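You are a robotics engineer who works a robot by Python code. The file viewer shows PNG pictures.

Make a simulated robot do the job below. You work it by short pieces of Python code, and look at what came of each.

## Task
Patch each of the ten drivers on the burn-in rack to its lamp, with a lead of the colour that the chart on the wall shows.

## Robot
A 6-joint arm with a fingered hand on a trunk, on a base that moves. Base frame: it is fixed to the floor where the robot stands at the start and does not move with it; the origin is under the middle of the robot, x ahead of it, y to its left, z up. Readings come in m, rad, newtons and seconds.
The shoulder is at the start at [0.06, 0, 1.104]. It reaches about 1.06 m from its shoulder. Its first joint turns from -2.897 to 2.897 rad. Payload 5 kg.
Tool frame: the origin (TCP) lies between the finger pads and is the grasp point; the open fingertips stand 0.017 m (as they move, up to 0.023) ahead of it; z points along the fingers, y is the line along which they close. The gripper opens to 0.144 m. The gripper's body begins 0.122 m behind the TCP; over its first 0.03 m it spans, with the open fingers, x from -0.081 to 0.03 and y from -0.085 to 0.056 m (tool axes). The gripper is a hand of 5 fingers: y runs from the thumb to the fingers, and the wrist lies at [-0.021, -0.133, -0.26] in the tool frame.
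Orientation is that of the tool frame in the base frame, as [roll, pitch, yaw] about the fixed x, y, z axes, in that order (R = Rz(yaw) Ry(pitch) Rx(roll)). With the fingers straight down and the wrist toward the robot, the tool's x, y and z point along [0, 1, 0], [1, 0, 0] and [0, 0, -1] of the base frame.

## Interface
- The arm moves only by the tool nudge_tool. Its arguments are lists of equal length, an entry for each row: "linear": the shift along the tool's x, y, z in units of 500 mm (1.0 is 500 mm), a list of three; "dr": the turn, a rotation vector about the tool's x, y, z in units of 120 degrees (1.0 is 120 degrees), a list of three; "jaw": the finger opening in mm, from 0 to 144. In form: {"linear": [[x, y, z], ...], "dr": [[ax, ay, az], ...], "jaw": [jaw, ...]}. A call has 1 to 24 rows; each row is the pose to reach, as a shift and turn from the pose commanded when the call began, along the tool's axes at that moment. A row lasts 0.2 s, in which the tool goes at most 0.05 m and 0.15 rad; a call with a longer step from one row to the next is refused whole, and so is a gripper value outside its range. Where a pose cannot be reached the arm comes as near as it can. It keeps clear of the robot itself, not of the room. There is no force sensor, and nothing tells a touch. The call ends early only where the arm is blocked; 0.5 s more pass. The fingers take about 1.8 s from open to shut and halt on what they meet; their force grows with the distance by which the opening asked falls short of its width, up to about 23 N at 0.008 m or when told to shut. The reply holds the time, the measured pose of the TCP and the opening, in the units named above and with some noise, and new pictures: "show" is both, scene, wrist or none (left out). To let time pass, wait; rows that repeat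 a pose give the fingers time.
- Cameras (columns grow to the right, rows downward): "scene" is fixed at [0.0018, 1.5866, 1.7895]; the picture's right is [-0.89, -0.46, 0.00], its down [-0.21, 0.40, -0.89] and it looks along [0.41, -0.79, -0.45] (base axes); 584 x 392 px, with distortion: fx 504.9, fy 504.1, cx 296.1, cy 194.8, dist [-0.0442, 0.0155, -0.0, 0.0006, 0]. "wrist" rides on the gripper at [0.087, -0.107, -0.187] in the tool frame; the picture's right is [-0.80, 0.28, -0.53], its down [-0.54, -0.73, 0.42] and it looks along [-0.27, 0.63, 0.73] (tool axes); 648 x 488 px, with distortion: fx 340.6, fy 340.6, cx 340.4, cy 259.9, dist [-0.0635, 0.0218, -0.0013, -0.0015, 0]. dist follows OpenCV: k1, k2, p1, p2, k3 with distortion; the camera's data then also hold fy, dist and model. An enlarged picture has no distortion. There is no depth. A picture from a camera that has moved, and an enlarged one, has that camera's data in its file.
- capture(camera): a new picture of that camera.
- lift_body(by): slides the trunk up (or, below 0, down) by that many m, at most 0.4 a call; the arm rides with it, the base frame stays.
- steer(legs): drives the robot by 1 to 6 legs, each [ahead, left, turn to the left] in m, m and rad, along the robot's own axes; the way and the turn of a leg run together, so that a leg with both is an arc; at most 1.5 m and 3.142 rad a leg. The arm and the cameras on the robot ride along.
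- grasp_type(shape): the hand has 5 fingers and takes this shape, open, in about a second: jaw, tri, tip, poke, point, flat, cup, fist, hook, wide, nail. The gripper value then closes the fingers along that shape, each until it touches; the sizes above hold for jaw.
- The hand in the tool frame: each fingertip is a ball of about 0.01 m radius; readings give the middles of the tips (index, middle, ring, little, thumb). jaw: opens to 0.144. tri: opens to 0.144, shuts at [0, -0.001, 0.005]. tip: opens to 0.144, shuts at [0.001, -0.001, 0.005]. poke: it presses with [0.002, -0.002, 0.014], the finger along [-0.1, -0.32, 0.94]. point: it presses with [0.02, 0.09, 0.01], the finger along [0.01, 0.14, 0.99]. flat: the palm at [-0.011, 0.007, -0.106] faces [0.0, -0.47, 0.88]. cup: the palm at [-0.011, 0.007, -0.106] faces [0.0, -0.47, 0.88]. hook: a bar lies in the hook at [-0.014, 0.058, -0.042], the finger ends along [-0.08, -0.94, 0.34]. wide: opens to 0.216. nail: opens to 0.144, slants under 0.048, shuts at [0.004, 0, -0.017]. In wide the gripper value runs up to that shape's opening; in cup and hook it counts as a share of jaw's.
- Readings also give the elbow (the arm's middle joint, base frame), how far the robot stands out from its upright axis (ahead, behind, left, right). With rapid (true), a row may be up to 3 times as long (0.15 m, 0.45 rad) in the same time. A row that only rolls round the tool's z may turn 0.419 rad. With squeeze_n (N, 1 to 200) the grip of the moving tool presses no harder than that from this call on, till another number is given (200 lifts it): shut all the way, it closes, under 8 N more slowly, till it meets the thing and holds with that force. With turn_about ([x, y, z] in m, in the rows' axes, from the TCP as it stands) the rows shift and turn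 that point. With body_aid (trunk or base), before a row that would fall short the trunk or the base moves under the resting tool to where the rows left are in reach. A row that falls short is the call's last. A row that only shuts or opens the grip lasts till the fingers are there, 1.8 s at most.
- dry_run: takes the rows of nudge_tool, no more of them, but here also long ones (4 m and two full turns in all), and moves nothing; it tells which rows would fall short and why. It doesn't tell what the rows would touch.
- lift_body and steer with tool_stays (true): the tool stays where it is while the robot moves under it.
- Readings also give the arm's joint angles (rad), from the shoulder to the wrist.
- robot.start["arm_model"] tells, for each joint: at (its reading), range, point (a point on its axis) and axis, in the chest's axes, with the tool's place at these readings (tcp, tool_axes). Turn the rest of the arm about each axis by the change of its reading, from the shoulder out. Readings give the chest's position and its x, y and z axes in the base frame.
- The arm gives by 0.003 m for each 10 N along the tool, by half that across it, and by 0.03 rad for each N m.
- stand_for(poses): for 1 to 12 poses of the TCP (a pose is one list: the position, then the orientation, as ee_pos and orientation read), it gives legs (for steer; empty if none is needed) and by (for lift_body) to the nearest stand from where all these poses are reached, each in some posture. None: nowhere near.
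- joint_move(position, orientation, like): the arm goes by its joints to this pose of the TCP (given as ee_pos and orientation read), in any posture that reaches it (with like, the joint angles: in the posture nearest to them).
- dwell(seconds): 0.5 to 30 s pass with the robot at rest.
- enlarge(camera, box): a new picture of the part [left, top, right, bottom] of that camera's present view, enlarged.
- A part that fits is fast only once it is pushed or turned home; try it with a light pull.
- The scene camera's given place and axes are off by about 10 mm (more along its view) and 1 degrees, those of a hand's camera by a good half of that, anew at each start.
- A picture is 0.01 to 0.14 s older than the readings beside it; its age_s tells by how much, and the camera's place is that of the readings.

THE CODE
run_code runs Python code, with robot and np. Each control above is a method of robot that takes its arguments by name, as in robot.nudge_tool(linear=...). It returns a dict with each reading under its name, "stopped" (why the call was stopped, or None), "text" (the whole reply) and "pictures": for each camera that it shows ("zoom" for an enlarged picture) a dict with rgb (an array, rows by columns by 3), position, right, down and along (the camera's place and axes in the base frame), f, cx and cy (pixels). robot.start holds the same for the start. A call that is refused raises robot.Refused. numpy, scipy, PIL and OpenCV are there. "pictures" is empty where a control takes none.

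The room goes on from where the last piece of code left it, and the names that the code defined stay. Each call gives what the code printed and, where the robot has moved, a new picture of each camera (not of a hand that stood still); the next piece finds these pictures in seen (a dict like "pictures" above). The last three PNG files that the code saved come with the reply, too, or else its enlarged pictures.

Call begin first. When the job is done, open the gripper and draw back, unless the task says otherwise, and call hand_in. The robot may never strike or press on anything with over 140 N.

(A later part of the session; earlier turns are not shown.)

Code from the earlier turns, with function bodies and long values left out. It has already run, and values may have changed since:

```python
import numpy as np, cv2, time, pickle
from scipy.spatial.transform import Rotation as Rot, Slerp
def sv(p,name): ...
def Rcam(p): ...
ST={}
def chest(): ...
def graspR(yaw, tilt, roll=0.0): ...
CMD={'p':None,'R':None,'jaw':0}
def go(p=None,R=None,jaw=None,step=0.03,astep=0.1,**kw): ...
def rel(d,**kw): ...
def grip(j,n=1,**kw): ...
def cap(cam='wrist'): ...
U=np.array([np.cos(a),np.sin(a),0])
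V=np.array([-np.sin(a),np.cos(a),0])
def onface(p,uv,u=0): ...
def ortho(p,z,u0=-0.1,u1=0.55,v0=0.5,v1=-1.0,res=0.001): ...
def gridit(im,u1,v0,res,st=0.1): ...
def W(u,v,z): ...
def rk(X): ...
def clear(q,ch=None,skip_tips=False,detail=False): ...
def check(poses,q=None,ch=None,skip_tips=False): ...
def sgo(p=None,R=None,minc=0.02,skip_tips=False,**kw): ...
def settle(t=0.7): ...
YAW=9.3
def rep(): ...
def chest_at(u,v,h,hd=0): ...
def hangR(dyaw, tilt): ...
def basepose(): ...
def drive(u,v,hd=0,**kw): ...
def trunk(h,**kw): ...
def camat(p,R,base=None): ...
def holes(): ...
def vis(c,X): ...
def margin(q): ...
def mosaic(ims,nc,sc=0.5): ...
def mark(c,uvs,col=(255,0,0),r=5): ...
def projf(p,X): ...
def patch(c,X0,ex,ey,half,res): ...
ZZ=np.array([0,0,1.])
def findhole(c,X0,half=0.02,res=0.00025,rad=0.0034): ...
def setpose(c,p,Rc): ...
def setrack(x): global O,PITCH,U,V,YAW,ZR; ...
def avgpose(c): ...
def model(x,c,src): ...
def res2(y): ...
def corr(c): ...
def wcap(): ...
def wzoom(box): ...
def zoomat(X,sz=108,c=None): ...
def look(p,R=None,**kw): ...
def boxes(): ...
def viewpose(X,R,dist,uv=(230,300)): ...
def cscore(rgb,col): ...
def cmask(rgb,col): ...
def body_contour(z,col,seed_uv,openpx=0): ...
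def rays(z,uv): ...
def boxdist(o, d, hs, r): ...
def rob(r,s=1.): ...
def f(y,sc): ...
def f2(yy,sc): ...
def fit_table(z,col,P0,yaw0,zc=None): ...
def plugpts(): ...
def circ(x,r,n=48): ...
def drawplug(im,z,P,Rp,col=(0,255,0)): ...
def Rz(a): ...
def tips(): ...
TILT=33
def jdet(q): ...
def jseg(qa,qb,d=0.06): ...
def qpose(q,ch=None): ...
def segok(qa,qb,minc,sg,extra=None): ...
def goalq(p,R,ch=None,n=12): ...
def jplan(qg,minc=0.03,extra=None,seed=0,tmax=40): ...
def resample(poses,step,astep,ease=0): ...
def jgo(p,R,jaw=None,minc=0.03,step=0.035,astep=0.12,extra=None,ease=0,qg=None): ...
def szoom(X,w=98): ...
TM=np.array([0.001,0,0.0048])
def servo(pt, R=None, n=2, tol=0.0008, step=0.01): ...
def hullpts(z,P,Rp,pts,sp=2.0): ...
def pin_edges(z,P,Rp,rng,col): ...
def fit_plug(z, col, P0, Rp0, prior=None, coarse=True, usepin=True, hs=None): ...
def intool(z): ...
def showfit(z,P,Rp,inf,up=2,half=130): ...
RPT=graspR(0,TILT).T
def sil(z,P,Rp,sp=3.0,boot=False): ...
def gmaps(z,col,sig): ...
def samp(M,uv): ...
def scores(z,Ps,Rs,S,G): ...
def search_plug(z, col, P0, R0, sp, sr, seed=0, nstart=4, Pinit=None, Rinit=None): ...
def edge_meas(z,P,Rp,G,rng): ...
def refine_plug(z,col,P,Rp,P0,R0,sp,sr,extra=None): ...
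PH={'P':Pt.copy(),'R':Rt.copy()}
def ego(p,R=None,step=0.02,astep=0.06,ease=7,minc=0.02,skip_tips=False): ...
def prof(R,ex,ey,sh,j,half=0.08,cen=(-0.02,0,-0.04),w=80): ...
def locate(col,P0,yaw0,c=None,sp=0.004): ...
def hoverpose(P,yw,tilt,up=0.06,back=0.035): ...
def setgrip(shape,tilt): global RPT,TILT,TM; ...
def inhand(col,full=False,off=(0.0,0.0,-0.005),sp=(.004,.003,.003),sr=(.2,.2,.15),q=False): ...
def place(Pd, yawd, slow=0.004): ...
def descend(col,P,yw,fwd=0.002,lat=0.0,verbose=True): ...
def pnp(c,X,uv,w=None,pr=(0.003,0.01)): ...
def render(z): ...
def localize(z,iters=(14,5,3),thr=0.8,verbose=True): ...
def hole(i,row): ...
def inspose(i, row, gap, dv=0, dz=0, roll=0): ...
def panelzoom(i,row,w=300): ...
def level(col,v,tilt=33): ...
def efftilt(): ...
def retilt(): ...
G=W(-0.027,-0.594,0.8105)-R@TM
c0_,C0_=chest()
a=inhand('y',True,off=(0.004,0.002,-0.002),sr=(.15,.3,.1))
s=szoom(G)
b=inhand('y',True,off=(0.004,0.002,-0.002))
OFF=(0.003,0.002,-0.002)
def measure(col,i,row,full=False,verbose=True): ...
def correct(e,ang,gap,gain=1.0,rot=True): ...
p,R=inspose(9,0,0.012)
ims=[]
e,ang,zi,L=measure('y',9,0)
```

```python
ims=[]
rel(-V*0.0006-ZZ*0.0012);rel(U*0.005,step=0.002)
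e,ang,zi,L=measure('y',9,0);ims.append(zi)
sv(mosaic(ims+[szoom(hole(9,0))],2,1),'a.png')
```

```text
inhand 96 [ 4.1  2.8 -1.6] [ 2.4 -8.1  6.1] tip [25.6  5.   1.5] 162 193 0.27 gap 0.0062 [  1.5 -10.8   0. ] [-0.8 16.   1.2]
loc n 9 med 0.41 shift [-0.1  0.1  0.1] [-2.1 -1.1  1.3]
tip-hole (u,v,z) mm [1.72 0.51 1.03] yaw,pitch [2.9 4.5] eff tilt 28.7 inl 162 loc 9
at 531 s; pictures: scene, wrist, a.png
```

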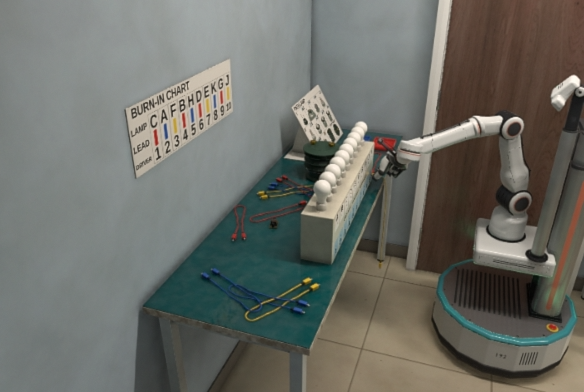

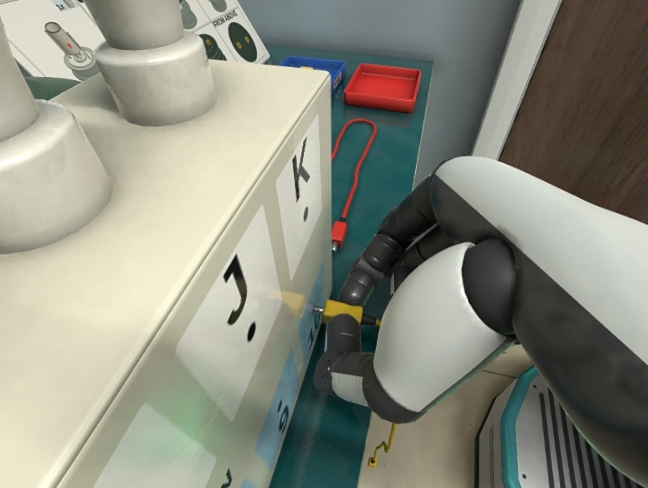

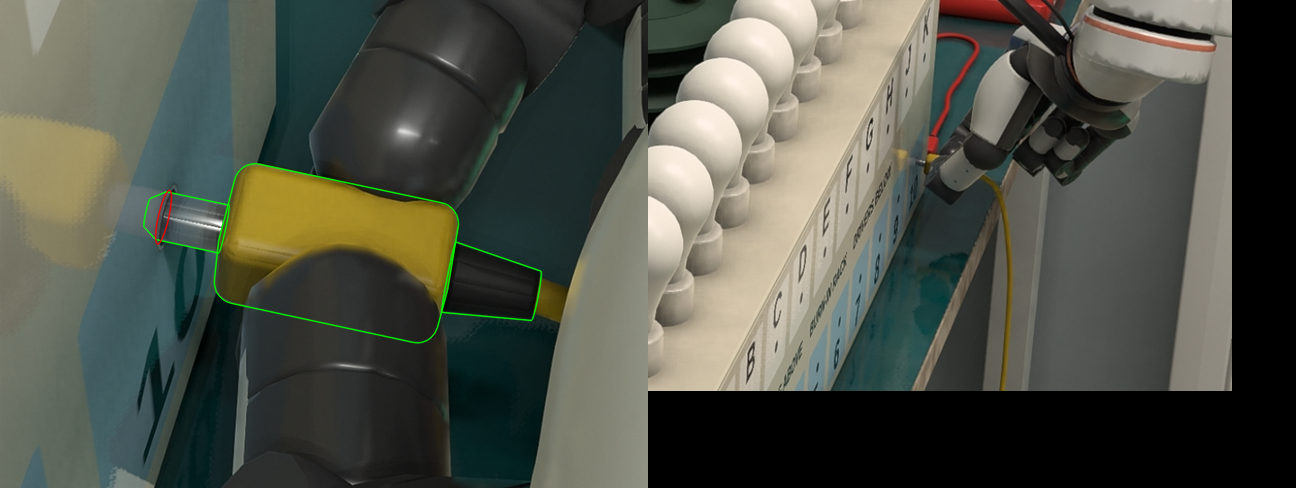

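```python
ims=[]
rel(V*0.0008+ZZ*0.0012+U*0.004,step=0.002)
e,ang,zi,L=measure('y',9,0);ims.append(zi)
sv(mosaic(ims+[szoom(hole(9,0))],2,1),'a.png')
```

```text
inhand 96 [ 3.4  2.4 -1.7] [ 1.7 -7.   6.2] tip [25.   4.7  1. ] 166 197 0.28 gap 0.0063 [  2.2 -11.9   0. ] [-0.8 16.   1.2]
loc n 10 med 0.56 shift [-0.2 -0.4 -0.4] [-3.4 -1.3  0. ]
tip-hole (u,v,z) mm [3.55 0.44 1.  ] yaw,pitch [2.8 3.3] eff tilt 29.8 inl 166 loc 10
at 533 s; pictures: scene, wrist, a.png
```

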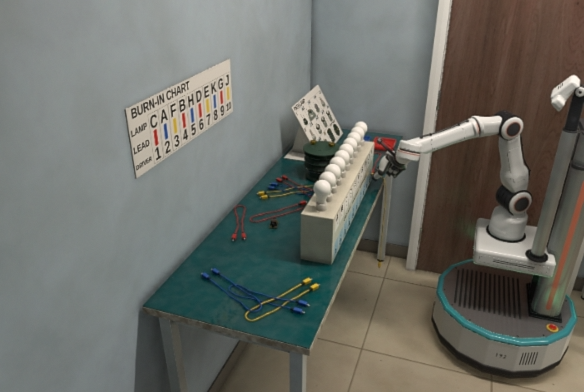

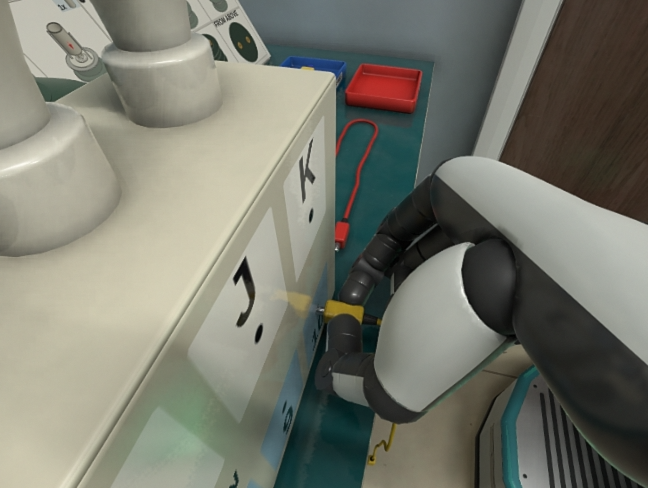

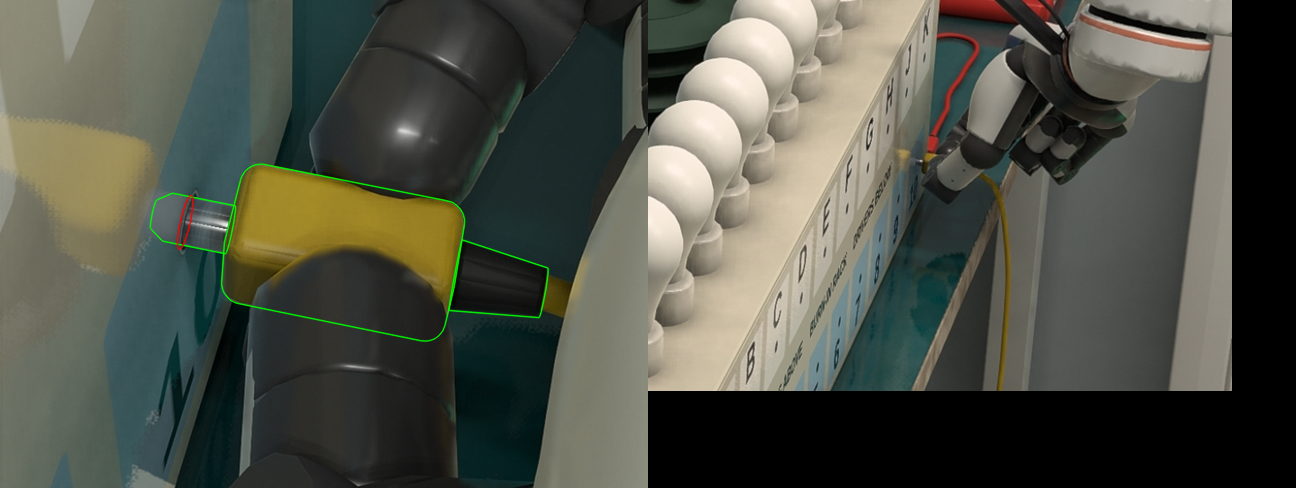

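```python
ims=[]
rel(V*0.0006+ZZ*0.0006+U*0.004,step=0.002)
e,ang,zi,L=measure('y',9,0);ims.append(zi)
rel(U*0.003,step=0.002)
e,ang,zi,L=measure('y',9,0);ims.append(zi)
sv(mosaic(ims+[szoom(hole(9,0))],2,1),'a.png')
```

```text
inhand 66 [ 2.9  1.7 -2.8] [-0.7 -3.6  5.1] tip [24.7  3.7 -1.5] 120 133 0.31 gap 0.0063 [  2.4 -10.8  -0.2] [-0.9 15.5  0.8]
loc n 7 med 0.18 shift [-0.3 -0.4  0.1] [-4.1 -2.7 -1. ]
tip-hole (u,v,z) mm [ 7.21 -0.55 -0.58] yaw,pitch [ 1.8 -0.2] eff tilt 33.3 inl 120 loc 7
inhand 61 [ 2.8  1.6 -3.1] [-0.7 -3.3  4.8] tip [24.6  3.4 -1.9] 98 112 0.26 gap 0.0064 [  2.4 -10.8  -0.2] [-0.9 15.5  0.8]
loc n 7 med 0.21 shift [-0.6 -0.6  0.1] [-3.3 -0.9 -0.3]
tip-hole (u,v,z) mm [ 8.33 -0.63 -0.91] yaw,pitch [ 1.5 -0.5] eff tilt 33.6 inl 98 loc 7
at 536 s; pictures: scene, wrist, a.png
```

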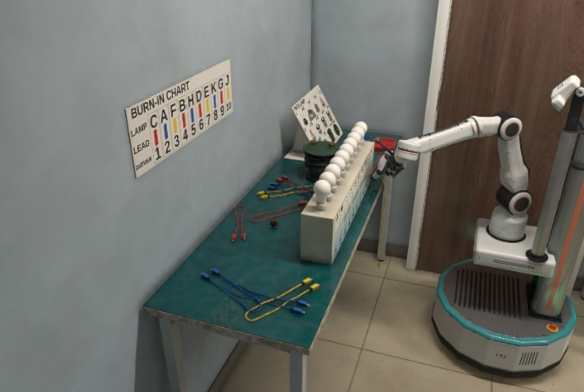

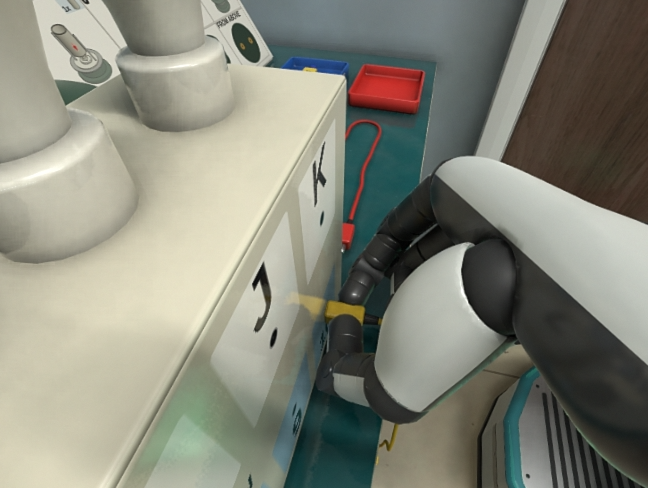

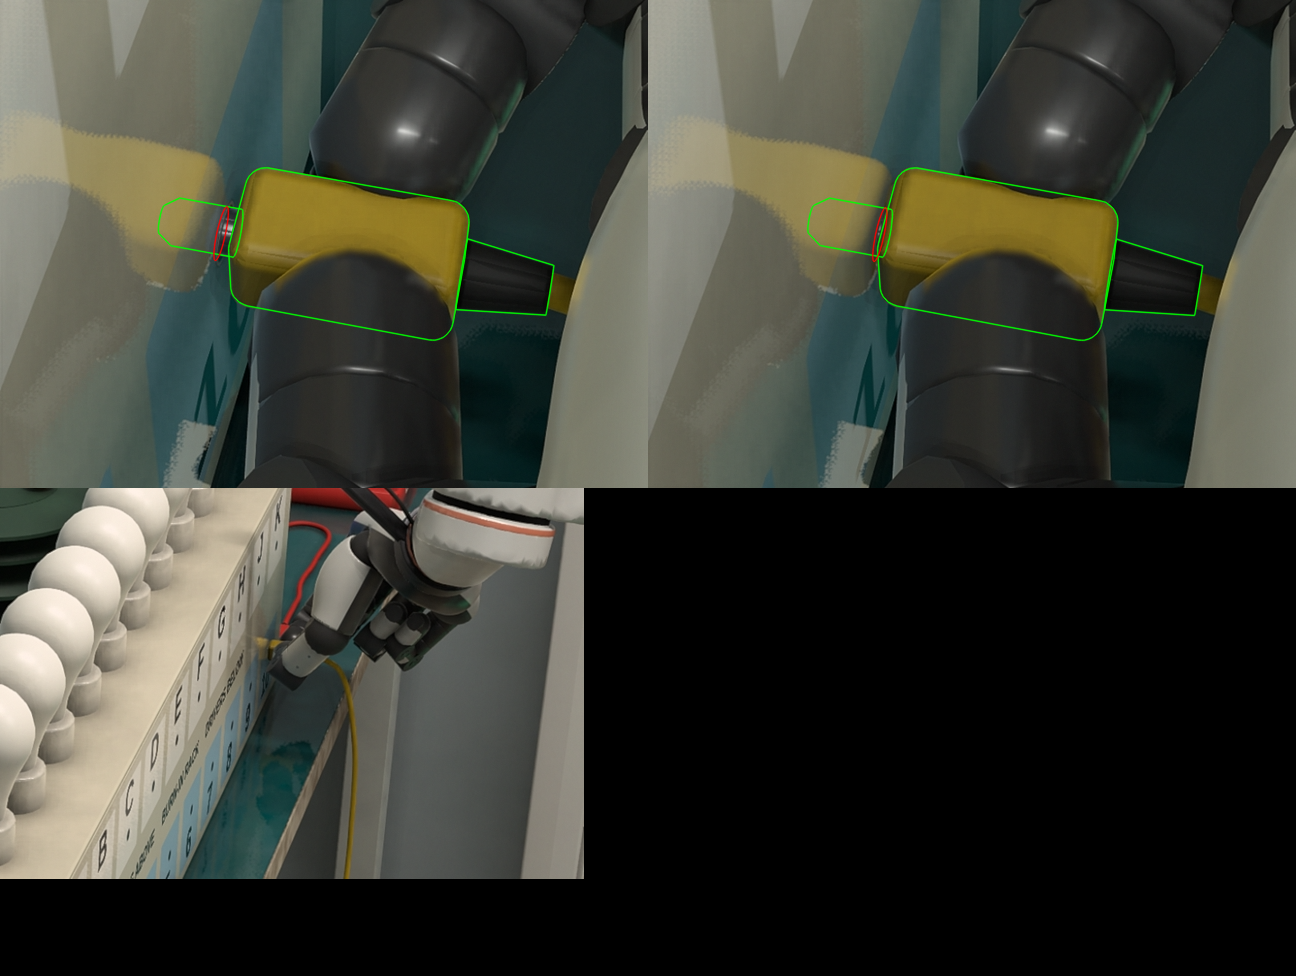

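```python
ims=[]
rel(U*0.003,step=0.002)
e,ang,zi,L=measure('y',9,0);ims.append(PH['z']['rgb']);print(rk(CMD['p'])-rk(L['ap']))
rel(U*0.002,step=0.002)
e,ang,zi,L=measure('y',9,0);ims.append(PH['z']['rgb']);print(rk(CMD['p'])-rk(L['ap']))
rel(-U*0.009,step=0.002)
e,ang,zi,L=measure('y',9,0);ims.append(PH['z']['rgb']);print(rk(CMD['p'])-rk(L['ap']))
sv(mosaic(ims,2,1),'a.png')
```

```text
inhand 69 [-0.   1.3 -3. ] [-2.3 -2.3  4.9] tip [21.8  3.2 -2.2] 101 127 0.32 gap 0.0077 [  1.9 -12.3   0.1] [-2.6 16.2  0.7]
loc n 7 med 0.24 shift [-0.  -1.2 -0.3] [-3.3 -1.6  0. ]
tip-hole (u,v,z) mm [ 8.54 -0.8  -1.21] yaw,pitch [ 1.5 -1.5] eff tilt 34.7 inl 101 loc 7
[0.0054 0.0019 0.0006]
inhand 86 [-1.3  0.9 -3.1] [-3.8 -4.3  6.1] tip [20.5  3.3 -1.6] 130 161 0.36 gap 0.0073 [  1.9 -12.3   0.1] [-3.9 16.  -0.1]
loc n 7 med 0.33 shift [ 0.3 -0.2  0.2] [-3.6 -1.9 -0.7]
tip-hole (u,v,z) mm [ 8.4  -0.08 -0.3 ] yaw,pitch [2.7 0.4] eff tilt 32.8 inl 130 loc 7
[0.0063 0.0014 0.0003]
inhand 70 [ 0.6  1.4 -3.1] [-3.  -2.5  4.7] tip [22.4  3.2 -2.2] 102 127 0.29 gap 0.0063 [  1.4 -10.6   0.3] [-2.5 15.7  1.2]
loc n 7 med 0.3 shift [ 0.8 -0.7  0.2] [-3.3 -1.5 -0.3]
tip-hole (u,v,z) mm [ 8.55 -0.72 -1.21] yaw,pitch [ 1.6 -1.5] eff tilt 34.6 inl 102 loc 7
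[-0.0009  0.0019  0.0004]
at 541 s; pictures: scene, wrist, a.png
```

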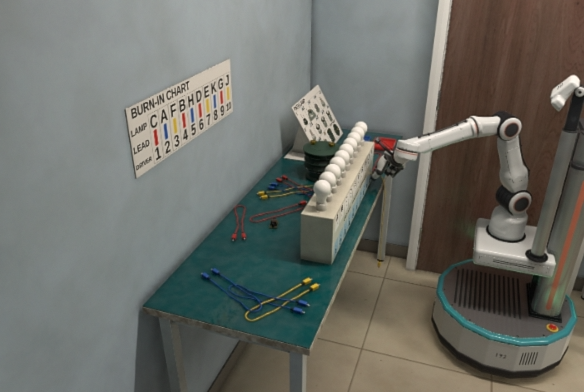

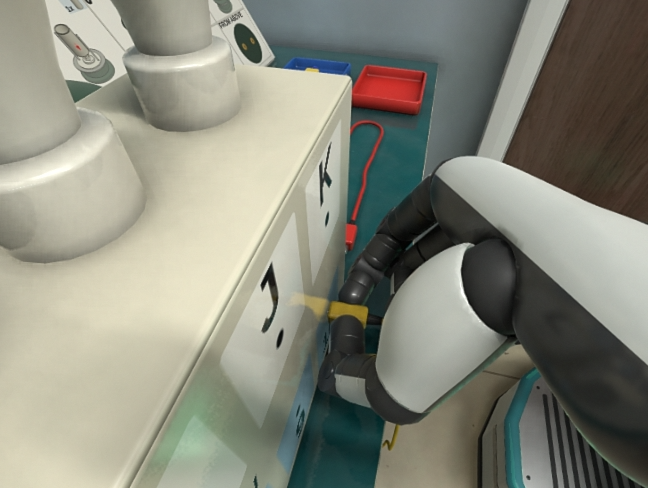

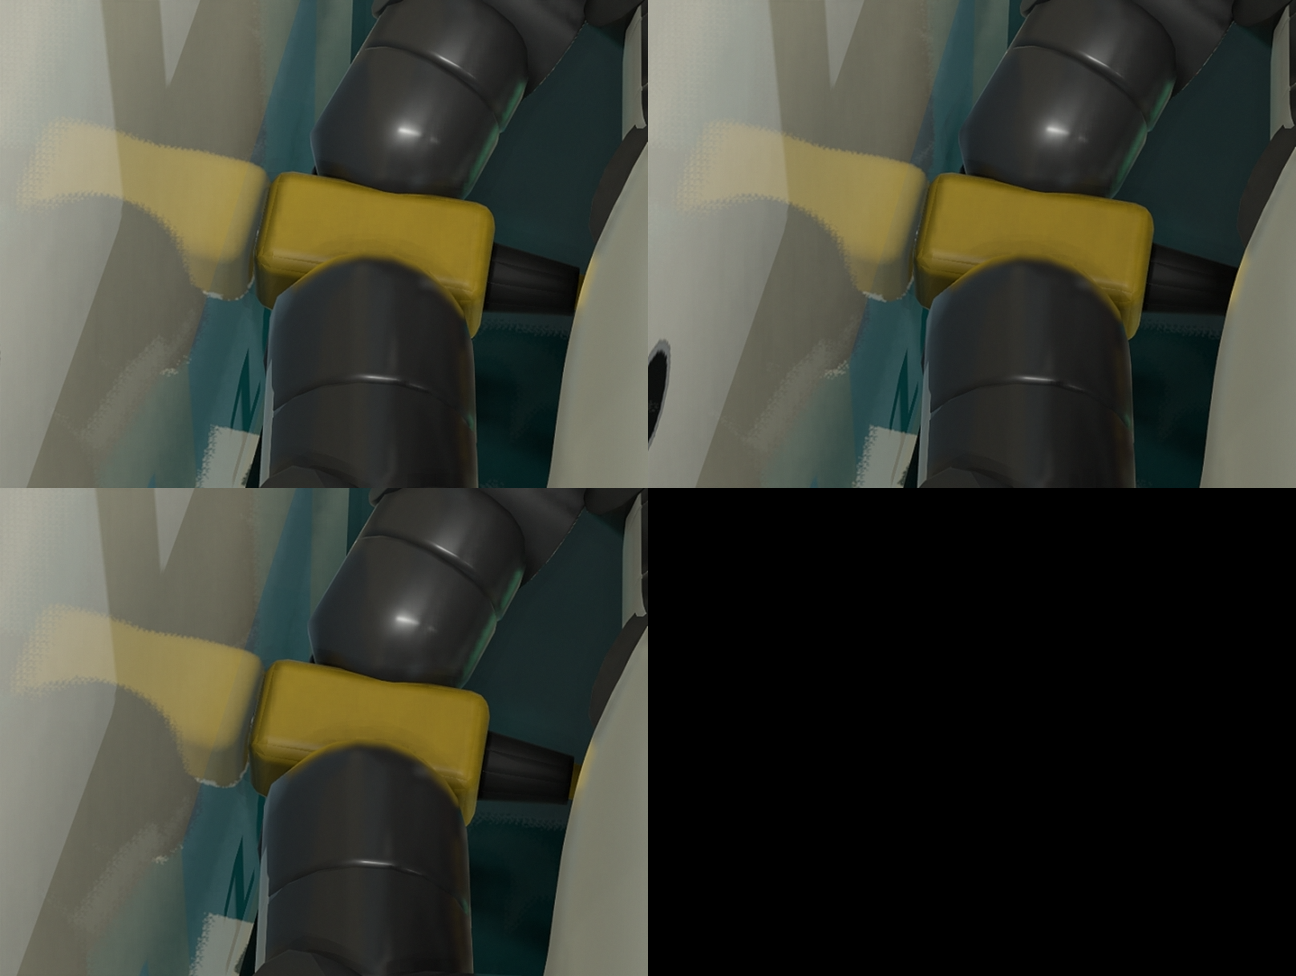

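```python
ims=[]
for k in range(2):
    rel(-U*0.002,step=0.002)
    e,ang,zi,L=measure('y',9,0);ims.append(PH['z']['rgb']);print(rk(CMD['p'])-rk(L['ap']))
sv(mosaic(ims,2,1),'a.png')
```

```text
inhand 69 [ 1.1  1.5 -3.3] [-2.9 -2.9  5.3] tip [22.8  3.5 -2.2] 106 127 0.29 gap 0.0059 [  1.4 -10.6   0.3] [-2.5 15.7  1.2]
loc n 7 med 0.33 shift [ 0.6 -1.  -0.5] [-3.9 -1.1 -1. ]
tip-hole (u,v,z) mm [ 8.44 -0.75 -1.24] yaw,pitch [ 2.3 -1.1] eff tilt 34.2 inl 106 loc 7
[-0.0024  0.0023  0.0004]
inhand 75 [ 1.2  1.7 -2.7] [-2.8 -3.5  5.1] tip [23.   3.7 -1.4] 126 143 0.27 gap 0.006 [  1.4 -10.6   0.3] [-2.5 15.7  1.2]
loc n 7 med 0.25 shift [-0.1 -0.7 -0. ] [-3.5 -0.6 -1.5]
tip-hole (u,v,z) mm [ 6.93 -0.42 -0.53] yaw,pitch [ 2.  -0.6] eff tilt 33.6 inl 126 loc 7
[-0.0027  0.0021  0.0004]
at 544 s; pictures: scene, wrist, a.png
```

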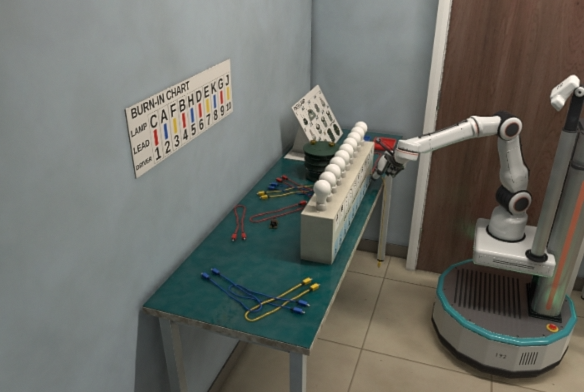

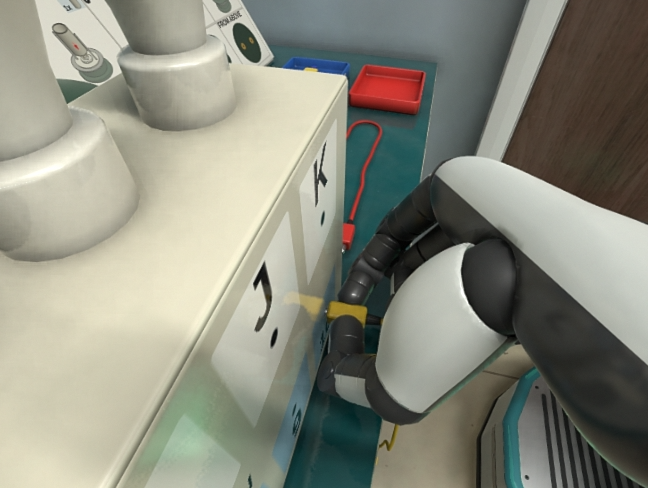

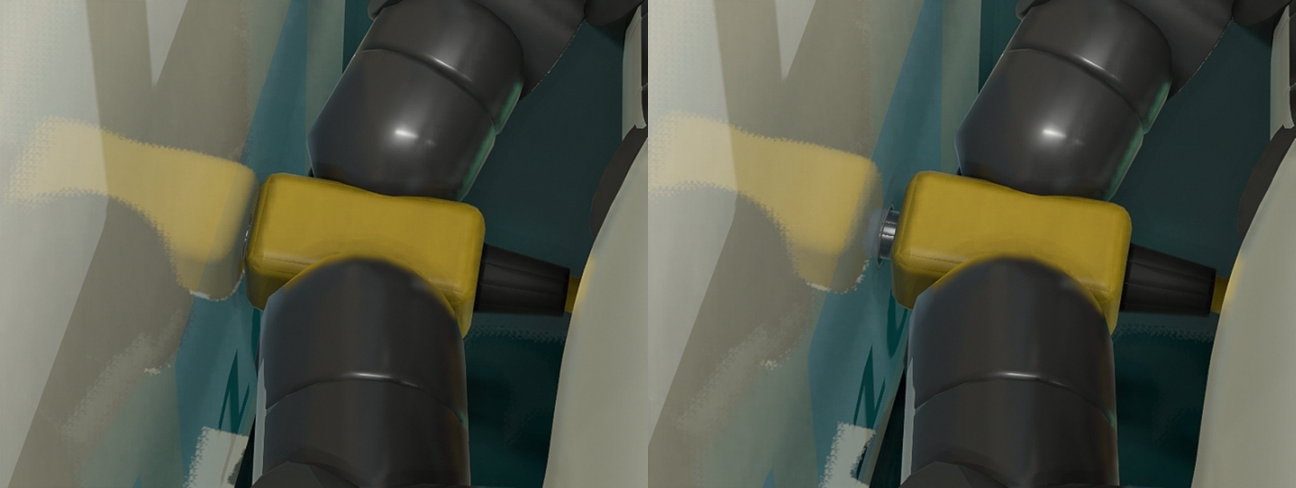

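```python
rel(U*0.008-V*0.0005,step=0.002)
e,ang,zi,L=measure('y',9,0);print(rk(CMD['p'])-rk(L['ap']))
rel(U*0.0015,step=0.002)
e,ang,zi,L=measure('y',9,0);d=rk(CMD['p'])-rk(L['ap']);print(d);a=PH['z']['rgb']
rel(-U*(d[0]-0.002));grip(26,1);grip(26,2);settle();b=zoomat(hole(9,0)-U*0.01)
rel(ZZ*0.02-U*0.012,step=0.006);rel(ZZ*0.03-U*0.05,step=0.015);settle();c=zoomat(hole(9,0)-U*0.01)
sv(mosaic([a,b,c,szoom(hole(9,0))],2,1),'a.png')
```

```text
inhand 76 [-0.6  1.8 -2.2] [-5.7 -5.9  7.2] tip [21.   4.6 -0. ] 150 176 0.26 gap 0.0066 [  1.7 -12.3   0.3] [-3.5 15.9 -0.1]
loc n 7 med 0.33 shift [-0.3 -1.   0.5] [-3.5 -0.4 -1. ]
tip-hole (u,v,z) mm [6.91 0.53 0.74] yaw,pitch [4.2 1.8] eff tilt 31.3 inl 150 loc 7
[0.0035 0.0017 0.0007]
inhand 90 [-0.9  1.6 -2.3] [-5.8 -5.9  7.3] tip [20.7  4.5 -0.2] 140 164 0.23 gap 0.0068 [  1.7 -12.3   0.3] [-3.9 15.3 -0.1]
loc n 7 med 0.31 shift [ 0.1 -0.9  0.2] [-4.  -1.  -1.7]
tip-hole (u,v,z) mm [7.68 0.61 0.75] yaw,pitch [4.3 1.8] eff tilt 31.4 inl 140 loc 7
[0.0039 0.0015 0.0006]
at 554 s; pictures: scene, wrist, a.png
```

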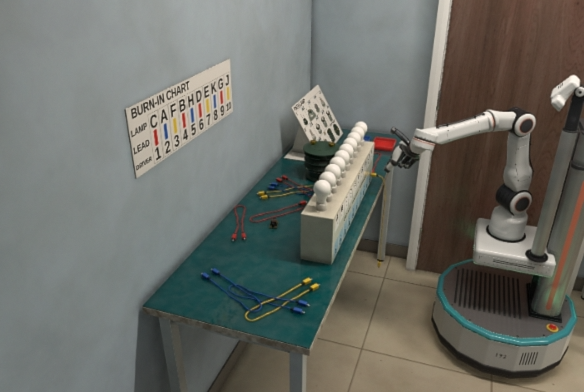

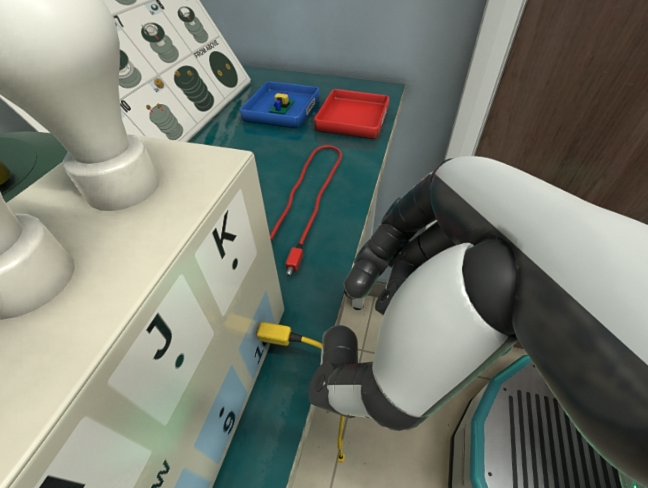

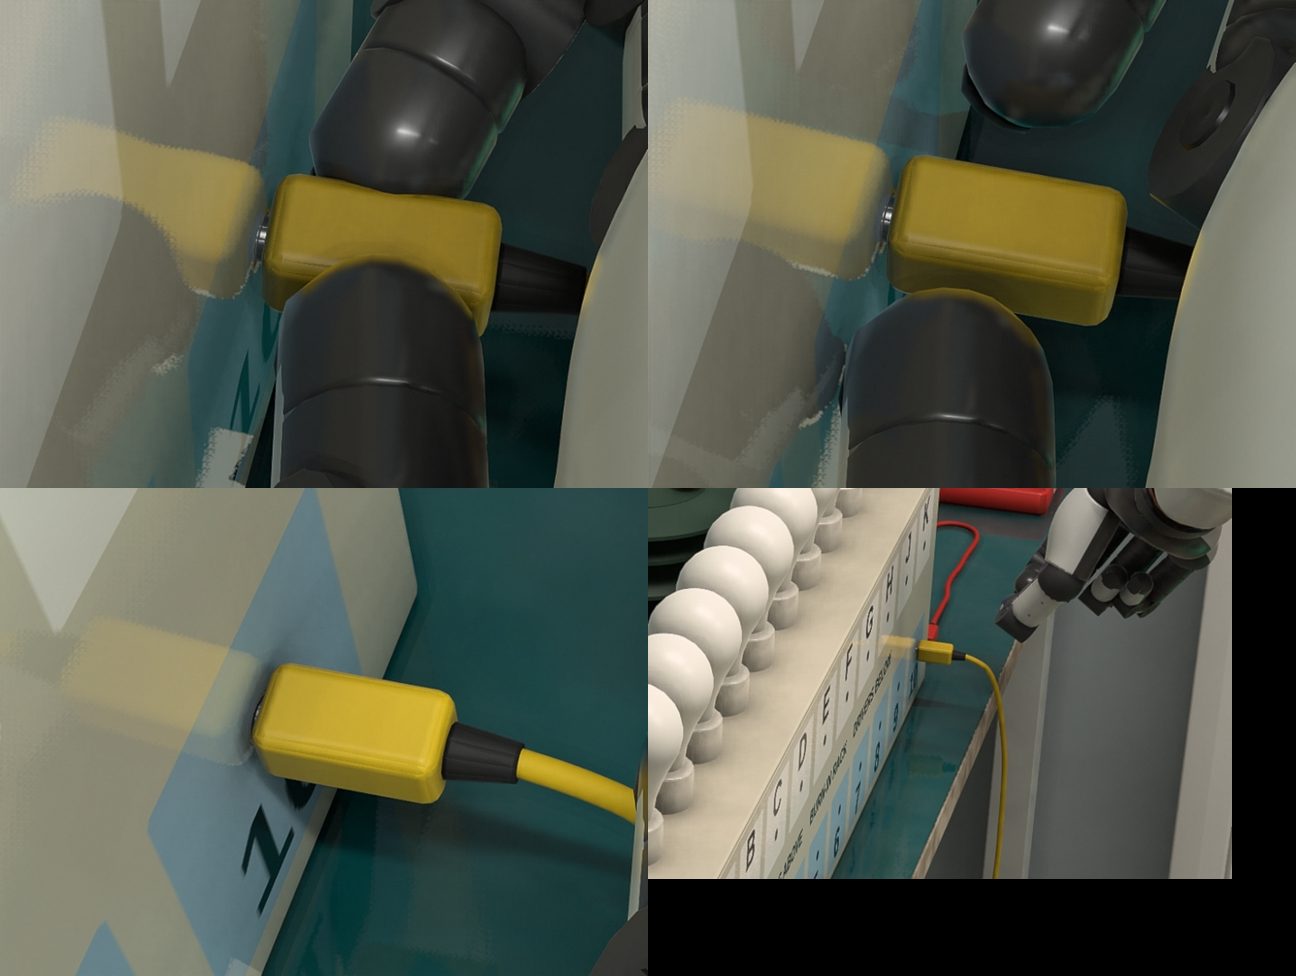

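```python
def push_home(col,i,row,e=None,ang=None,maxn=14,log=None):
    last=None;stall=0
    if e is None: e,ang,zi,L=measure(col,i,row,verbose=False)
    for k in range(maxn):
        d=e[0];fx=(RPT.T@(PH['P']-TM))[0]
        if last is not None and d>0.0082 and d-last<0.00025: stall+=1
        if stall>=1 and d>0.00825: return True,e
        if fx<-0.0022: print('grip slid to',fx);return False,e
        if last is not None and d<0.006 and d-last<0.0002 and k>2: print('no progress');return False,e
        st=0.004 if d<0.0055 else (0.003 if d<0.008 else 0.002)
        g=0.4 if d>0.001 else 0
        side=V*np.clip(g*0.026*np.radians(ang[0]-1.0),-.001,.001)+ZZ*np.clip(g*0.026*np.radians(ang[1]),-.001,.001)
        rel(U*st+side*(d<0.0065),step=0.002);last=d
        e,ang,zi,L=measure(col,i,row,verbose=False);PH['L']=L
        print('   in hand',(RPT.T@(PH['P']-TM)*1e3).round(1),'cmd-true',((rk(CMD['p'])-rk(L['ap']))*1e3).round(1))
        if log is not None: log.append(zi)
    return False,e
def release():
    L=PH['L'];d=rk(CMD['p'])-rk(L['ap']);rel(-U*max(0,d[0]-0.0025));grip(26,1);grip(26,2)
    rel(ZZ*0.02-U*0.012,step=0.006);rel(ZZ*0.03-U*0.05,step=0.015);settle()
def regrasp(col,i,row,tilt=34,depth=0.008):
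    setgrip('nail',tilt);R=graspR(YAW,tilt);Pc=hole(i,row)-U*(0.0219-depth);G=Pc-U*0.004-V*0.0015+ZZ*0.001-R@TM
    sgo(G+ZZ*0.03-U*0.015,R,minc=0.003,jaw=26);go(G+ZZ*0.008-U*0.003,step=0.008);settle();L=localize(wcap());rel(G-L['ap'],step=0.004);settle()
    inhand(col,True,off=(0.004,0.0015,-0.001));grip(0,1,squeeze_n=5);grip(0,2);grip(0,3,squeeze_n=200);settle();inhand(col,True,off=OFF)
regrasp('y',9,0);log=[]
ok,e=push_home('y',9,0,log=log);print(ok)
sv(mosaic(log,3,0.7),'a.png')
```

```text
loc n 10 med 0.43 shift [-0.3  0.1 -0.3] [-2.4 -1.5 -0.8]
inhand 120 [ 3.4  0.4 -1.8] [-3.7 -1.1  2.8] tip [25.3  1.5 -1.5] 216 230 0.2 gap 0.026 [  2.1 -22.5  -1.7] [-0.1 25.2  0.9]
inhand 78 [ 2.8  0.8 -1.3] [-1.9 -0.7  0.9] tip [24.7  1.2 -1. ] 128 155 0.33 gap 0.006 [  2.1 -12.4  -0.6] [-1.7 16.4  1.6]
tip-hole (u,v,z) mm [ 7.75 -0.4  -0.37] yaw,pitch [0.8 0.4] eff tilt 33.6 inl 124 loc 9
tip-hole (u,v,z) mm [ 8.45 -1.01 -0.14] yaw,pitch [ 2.5 -0.4] eff tilt 34.4 inl 95 loc 9
   in hand [ 2.6  0.3 -1.2] cmd-true [2.1 2.5 1.2]
tip-hole (u,v,z) mm [ 7.2  -0.21 -0.69] yaw,pitch [6.1 0. ] eff tilt 34.0 inl 129 loc 8
   in hand [ 0.4  0.4 -2.1] cmd-true [3.1 3.1 1. ]
tip-hole (u,v,z) mm [7.22 0.88 0.71] yaw,pitch [9.6 2.9] eff tilt 31.2 inl 149 loc 8
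   in hand [-0.9  0.6 -1.1] cmd-true [4.5 3.6 1.6]
tip-hole (u,v,z) mm [ 8.08 -0.44 -1.09] yaw,pitch [ 5.1 -0.7] eff tilt 34.8 inl 116 loc 8
   in hand [-2.   0.4 -2.5] cmd-true [5.8 3.1 0.7]
tip-hole (u,v,z) mm [ 8.18 -0.67 -1.44] yaw,pitch [ 5.  -1.2] eff tilt 35.3 inl 116 loc 8
   in hand [-2.3  0.  -2.8] cmd-true [7.4 2.8 0.6]
grip slid to -0.002345677859737627
False
at 572 s; pictures: scene, wrist, a.png
```

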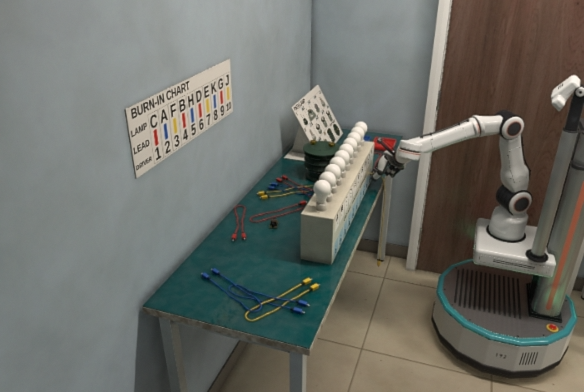

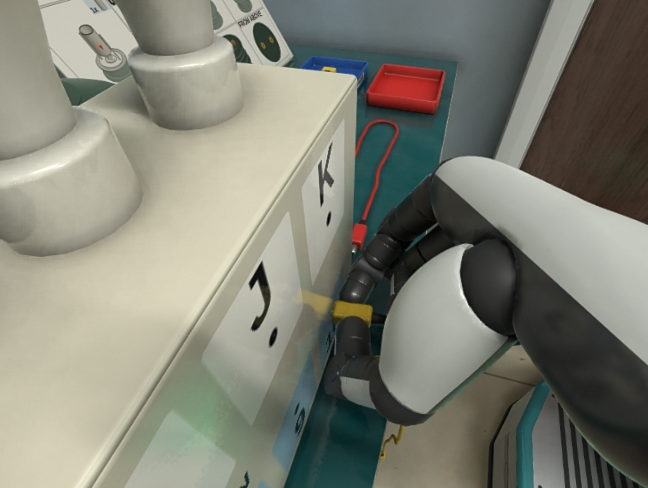

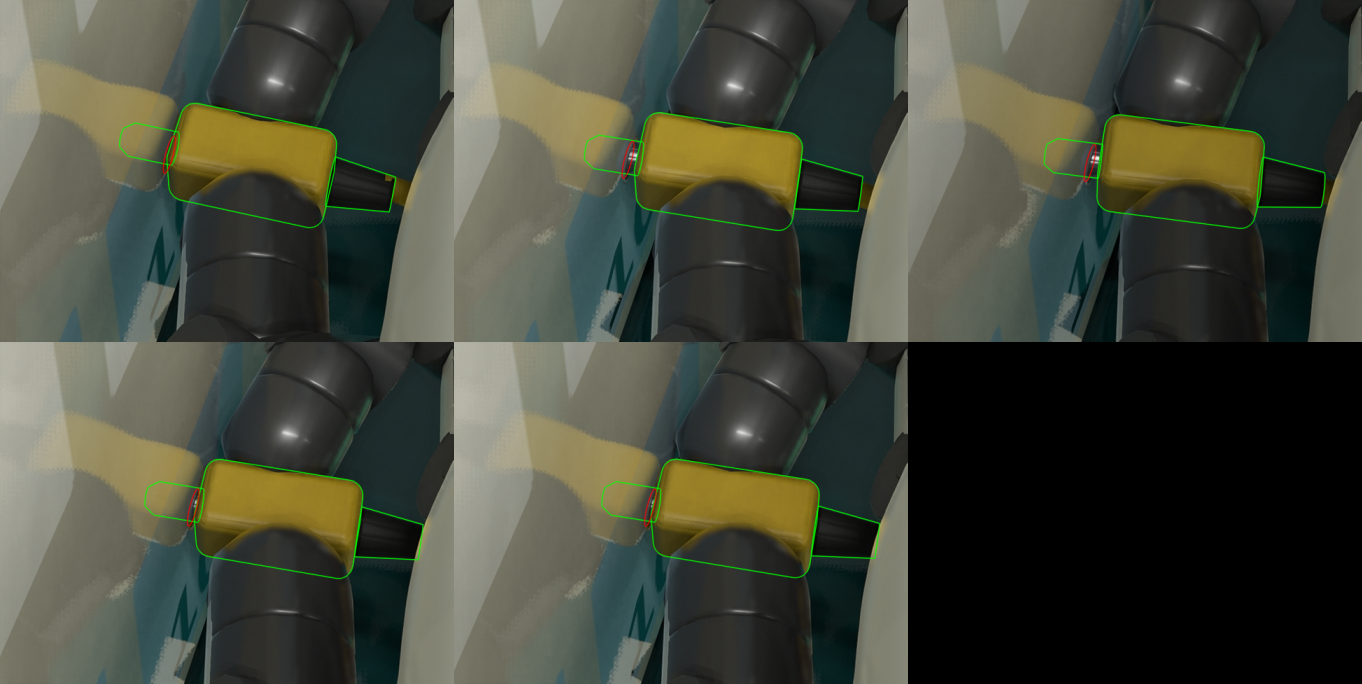

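```python
rel(-U*0.006,step=0.002);e,ang,zi,L=measure('y',9,0)
grip(26,1);grip(26,2);e,ang,zi2,L=measure('y',9,0,True)
print(rk(CMD['p'])-rk(L['ap']))
sv(mosaic([zi,zi2],2,1),'a.png')
```

```text
inhand 67 [-1.2  0.1 -3. ] [0.  1.  4.5] tip [20.7  1.8 -3.4] 116 141 0.26 gap 0.0067 [  1.9 -11.5   0.1] [-6.  14.9 -0.1]
loc n 8 med 0.36 shift [ 0.4 -0.4 -0.4] [-2.3 -0.8 -0.8]
tip-hole (u,v,z) mm [ 8.23 -0.77 -1.59] yaw,pitch [ 4.5 -1. ] eff tilt 35.0 inl 116 loc 8
inhand 108 [-1.9  0.6 -2.4] [-0.6 -1.3  1. ] tip [20.   1.  -1.9] 199 206 0.2 gap 0.0274 [  1.  -24.3  -0.9] [-0.3 24.1  0.6]
loc n 9 med 0.47 shift [ 0.3 -0.5  0.1] [-2.5 -1.3 -1. ]
tip-hole (u,v,z) mm [ 8.14 -0.63 -1.03] yaw,pitch [1.1 1.2] eff tilt 32.7 inl 199 loc 9
[0.002  0.0019 0.0015]
at 576 s; pictures: scene, wrist, a.png
```

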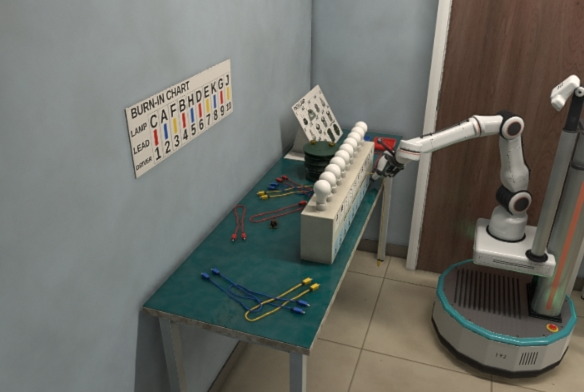

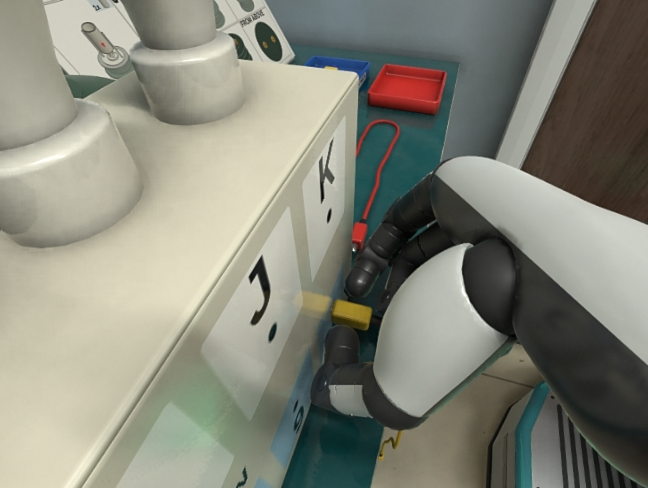

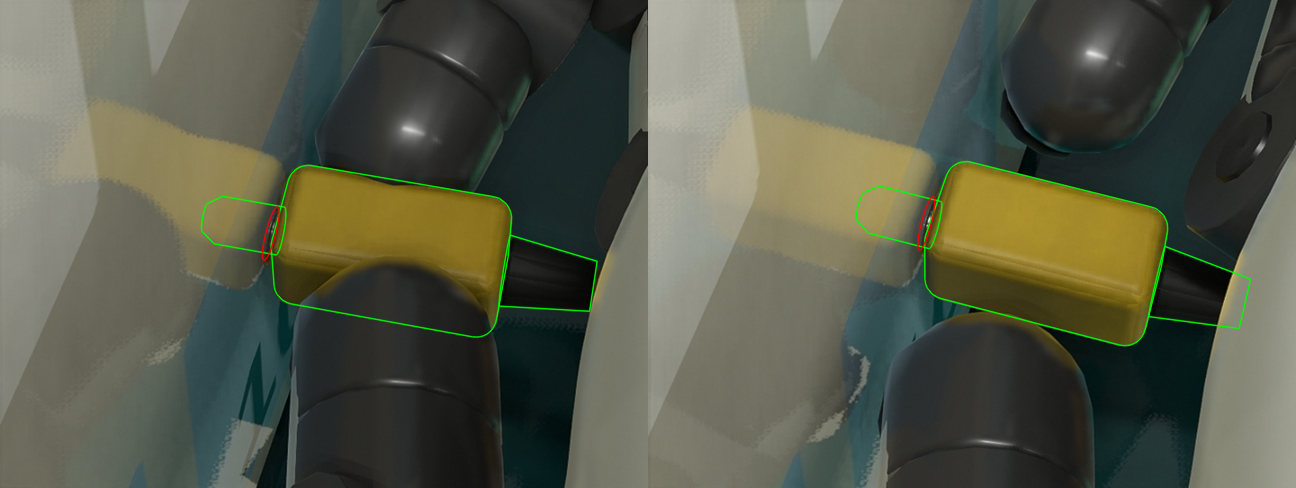

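```python
def depth(e,L):
    # remove the line-of-sight part of the error, as the pin lies on the socket's axis
    d=rk(L['ap']+L['aR']@PH['P'])-rk(L['position']);d=d/np.linalg.norm(d);t=(e[1:]@d[1:])/(d[1:]@d[1:]);return e[0]-t*d[0]
rel(-U*0.0065-V*0.0005,step=0.003);settle();inhand('y',True,off=OFF)
grip(0,1,squeeze_n=5);grip(0,2);grip(0,3,squeeze_n=200)
e,ang,zi,L=measure('y',9,0,True);print(depth(e,L),rk(CMD['p'])-rk(L['ap']));ims=[zi]
for k in range(3):
    rel(U*0.0015,step=0.002);e,ang,zi,L=measure('y',9,0);print(depth(e,L),rk(CMD['p'])-rk(L['ap']));ims.append(zi)
    if depth(e,L)>0.00835: break
sv(mosaic(ims,2,0.8),'a.png')
```

```text
inhand 105 [ 3.8  1.1 -2.5] [-1.6 -1.8  1.3] tip [25.7  1.6 -1.8] 185 195 0.2 gap 0.0274 [  1.  -24.3  -0.9] [-0.3 24.1  0.6]
inhand 66 [ 3.6  0.7 -2.3] [ 0.1 -2.2  2.7] tip [25.5  1.8 -1.5] 99 134 0.33 gap 0.0071 [  1.5 -12.3  -0.1] [-0.7 16.3  1.4]
loc n 9 med 0.49 shift [-0.3 -0.4 -0.4] [-2.7 -0.8 -1.8]
tip-hole (u,v,z) mm [ 8.2  -0.32 -0.45] yaw,pitch [2.8 2. ] eff tilt 31.8 inl 99 loc 9
0.00811728408821587 [0.0009 0.0019 0.0013]
inhand 66 [ 3.3  0.8 -2.2] [ 0.1 -1.9  2.7] tip [25.2  1.8 -1.5] 108 136 0.32 gap 0.0072 [  1.5 -12.3  -0.1] [-0.7 16.3  1.4]
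loc n 9 med 0.52 shift [-0.5 -0.8 -0.2] [-2.5 -1.  -1.2]
tip-hole (u,v,z) mm [ 8.19 -0.35 -0.53] yaw,pitch [2.8 1.8] eff tilt 32.1 inl 108 loc 9
0.00810385850509744 [0.0021 0.0019 0.0014]
inhand 65 [ 3.   0.6 -2.7] [ 0.9 -1.8  3.5] tip [24.8  1.9 -2. ] 105 132 0.33 gap 0.0069 [  1.5 -12.3  -0.1] [-1.9 16.4  1.2]
loc n 9 med 0.48 shift [-0.4 -0.7 -0.2] [-2.3 -0.6 -0.2]
tip-hole (u,v,z) mm [ 8.29 -0.45 -0.8 ] yaw,pitch [3.6 1.8] eff tilt 32.2 inl 105 loc 9
0.008162312426729825 [0.0031 0.0021 0.0012]
inhand 65 [ 2.5  0.5 -2.6] [ 0.1 -1.4  4. ] tip [24.4  2.1 -2. ] 108 131 0.26 gap 0.007 [  1.5 -12.3  -0.1] [-1.9 16.4  1.2]
loc n 9 med 0.47 shift [-0.1 -0.1  0.6] [-3.6 -1.1 -0.1]
tip-hole (u,v,z) mm [ 8.29 -0.31 -0.66] yaw,pitch [4.  1.4] eff tilt 32.6 inl 108 loc 9
0.008192233419844694 [0.0042 0.0021 0.001 ]
at 586 s; pictures: scene, wrist, a.png
```

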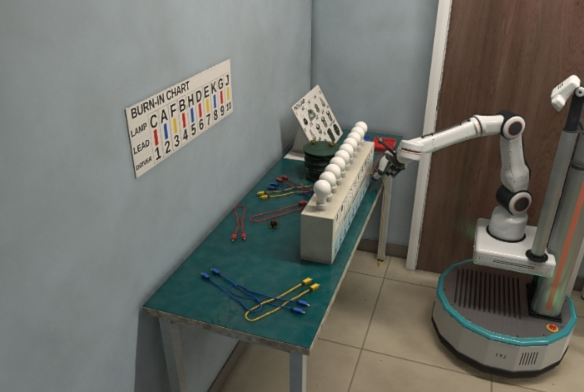

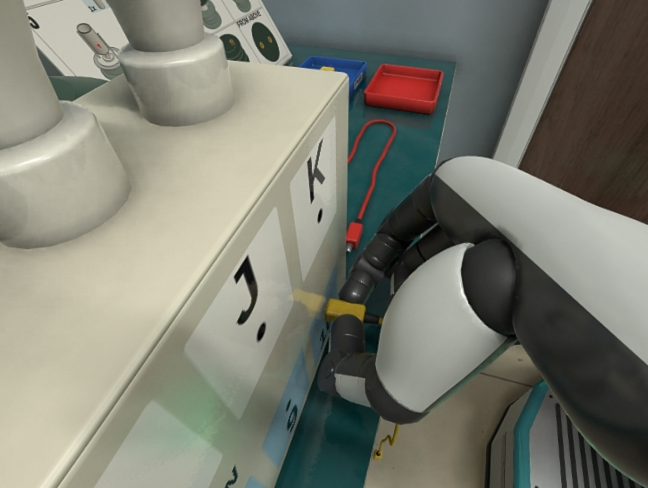

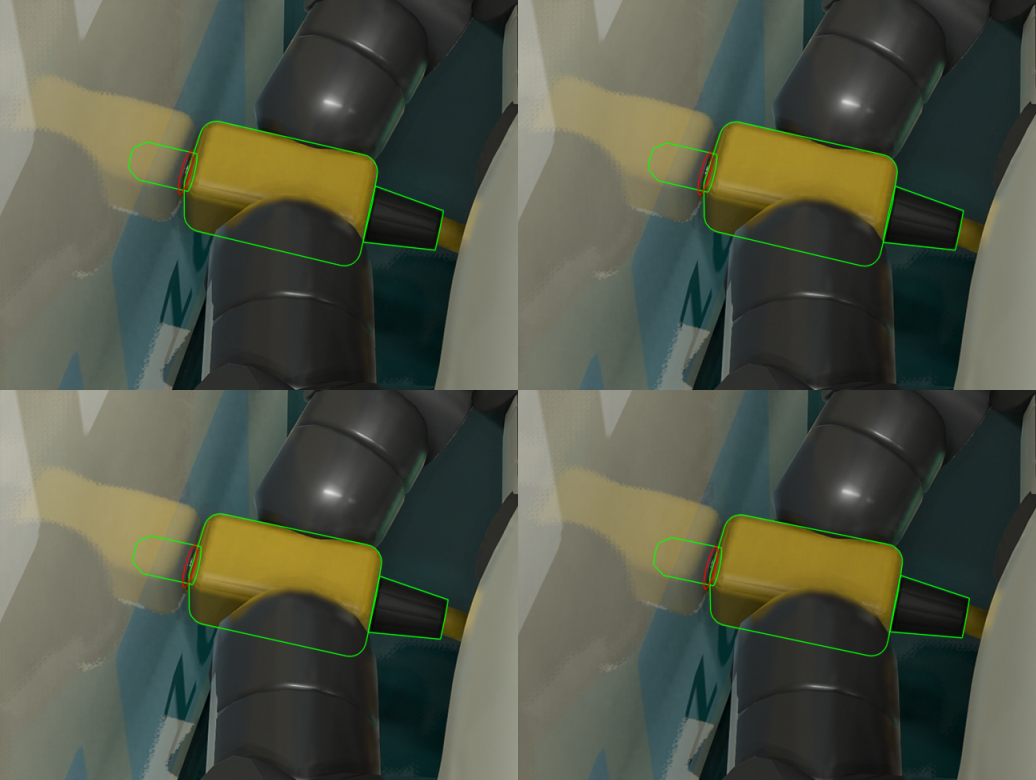

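```python
rel(-U*0.0062,step=0.002);e,ang,zi,L=measure('y',9,0);print(depth(e,L),rk(CMD['p'])-rk(L['ap']))
rel(U*0.002);grip(26,1);grip(26,2);e,ang,zi,L=measure('y',9,0,True);print(depth(e,L),rk(CMD['p'])-rk(L['ap']))
rel(ZZ*0.02-U*0.012,step=0.006);rel(ZZ*0.03-U*0.05,step=0.015);settle()
sv(mosaic([zi,szoom(W(-0.07,-0.594,0.33))],2,1),'a.png')
```

```text
inhand 65 [ 3.7  0.4 -3. ] [ 1.1 -1.6  3.8] tip [25.5  1.9 -2.4] 114 130 0.34 gap 0.007 [  1.5 -12.3  -0.1] [-1.1 16.6  1.4]
loc n 9 med 0.54 shift [-0.2 -0.5 -0.8] [-2.8 -0.9 -0.2]
tip-hole (u,v,z) mm [ 8.29 -0.57 -1.01] yaw,pitch [4.  1.5] eff tilt 32.3 inl 114 loc 9
0.008122174935532338 [-0.0008  0.0023  0.001 ]
inhand 104 [ 3.7  1.1 -2.9] [0.8 0.8 1.3] tip [25.6  1.5 -3.2] 178 197 0.23 gap 0.0272 [ -0.4 -23.9  -1.2] [-0.3 23.9  0.6]
loc n 9 med 0.4 shift [-0.1  0.1 -0.2] [-1.3 -0.7 -0.1]
tip-hole (u,v,z) mm [ 8.11 -0.26 -0.57] yaw,pitch [ 1.5 -0.9] eff tilt 34.8 inl 178 loc 9
0.008022330483069216 [ 0.0014  0.0016 -0.0003]
at 594 s; pictures: scene, wrist, a.png
```

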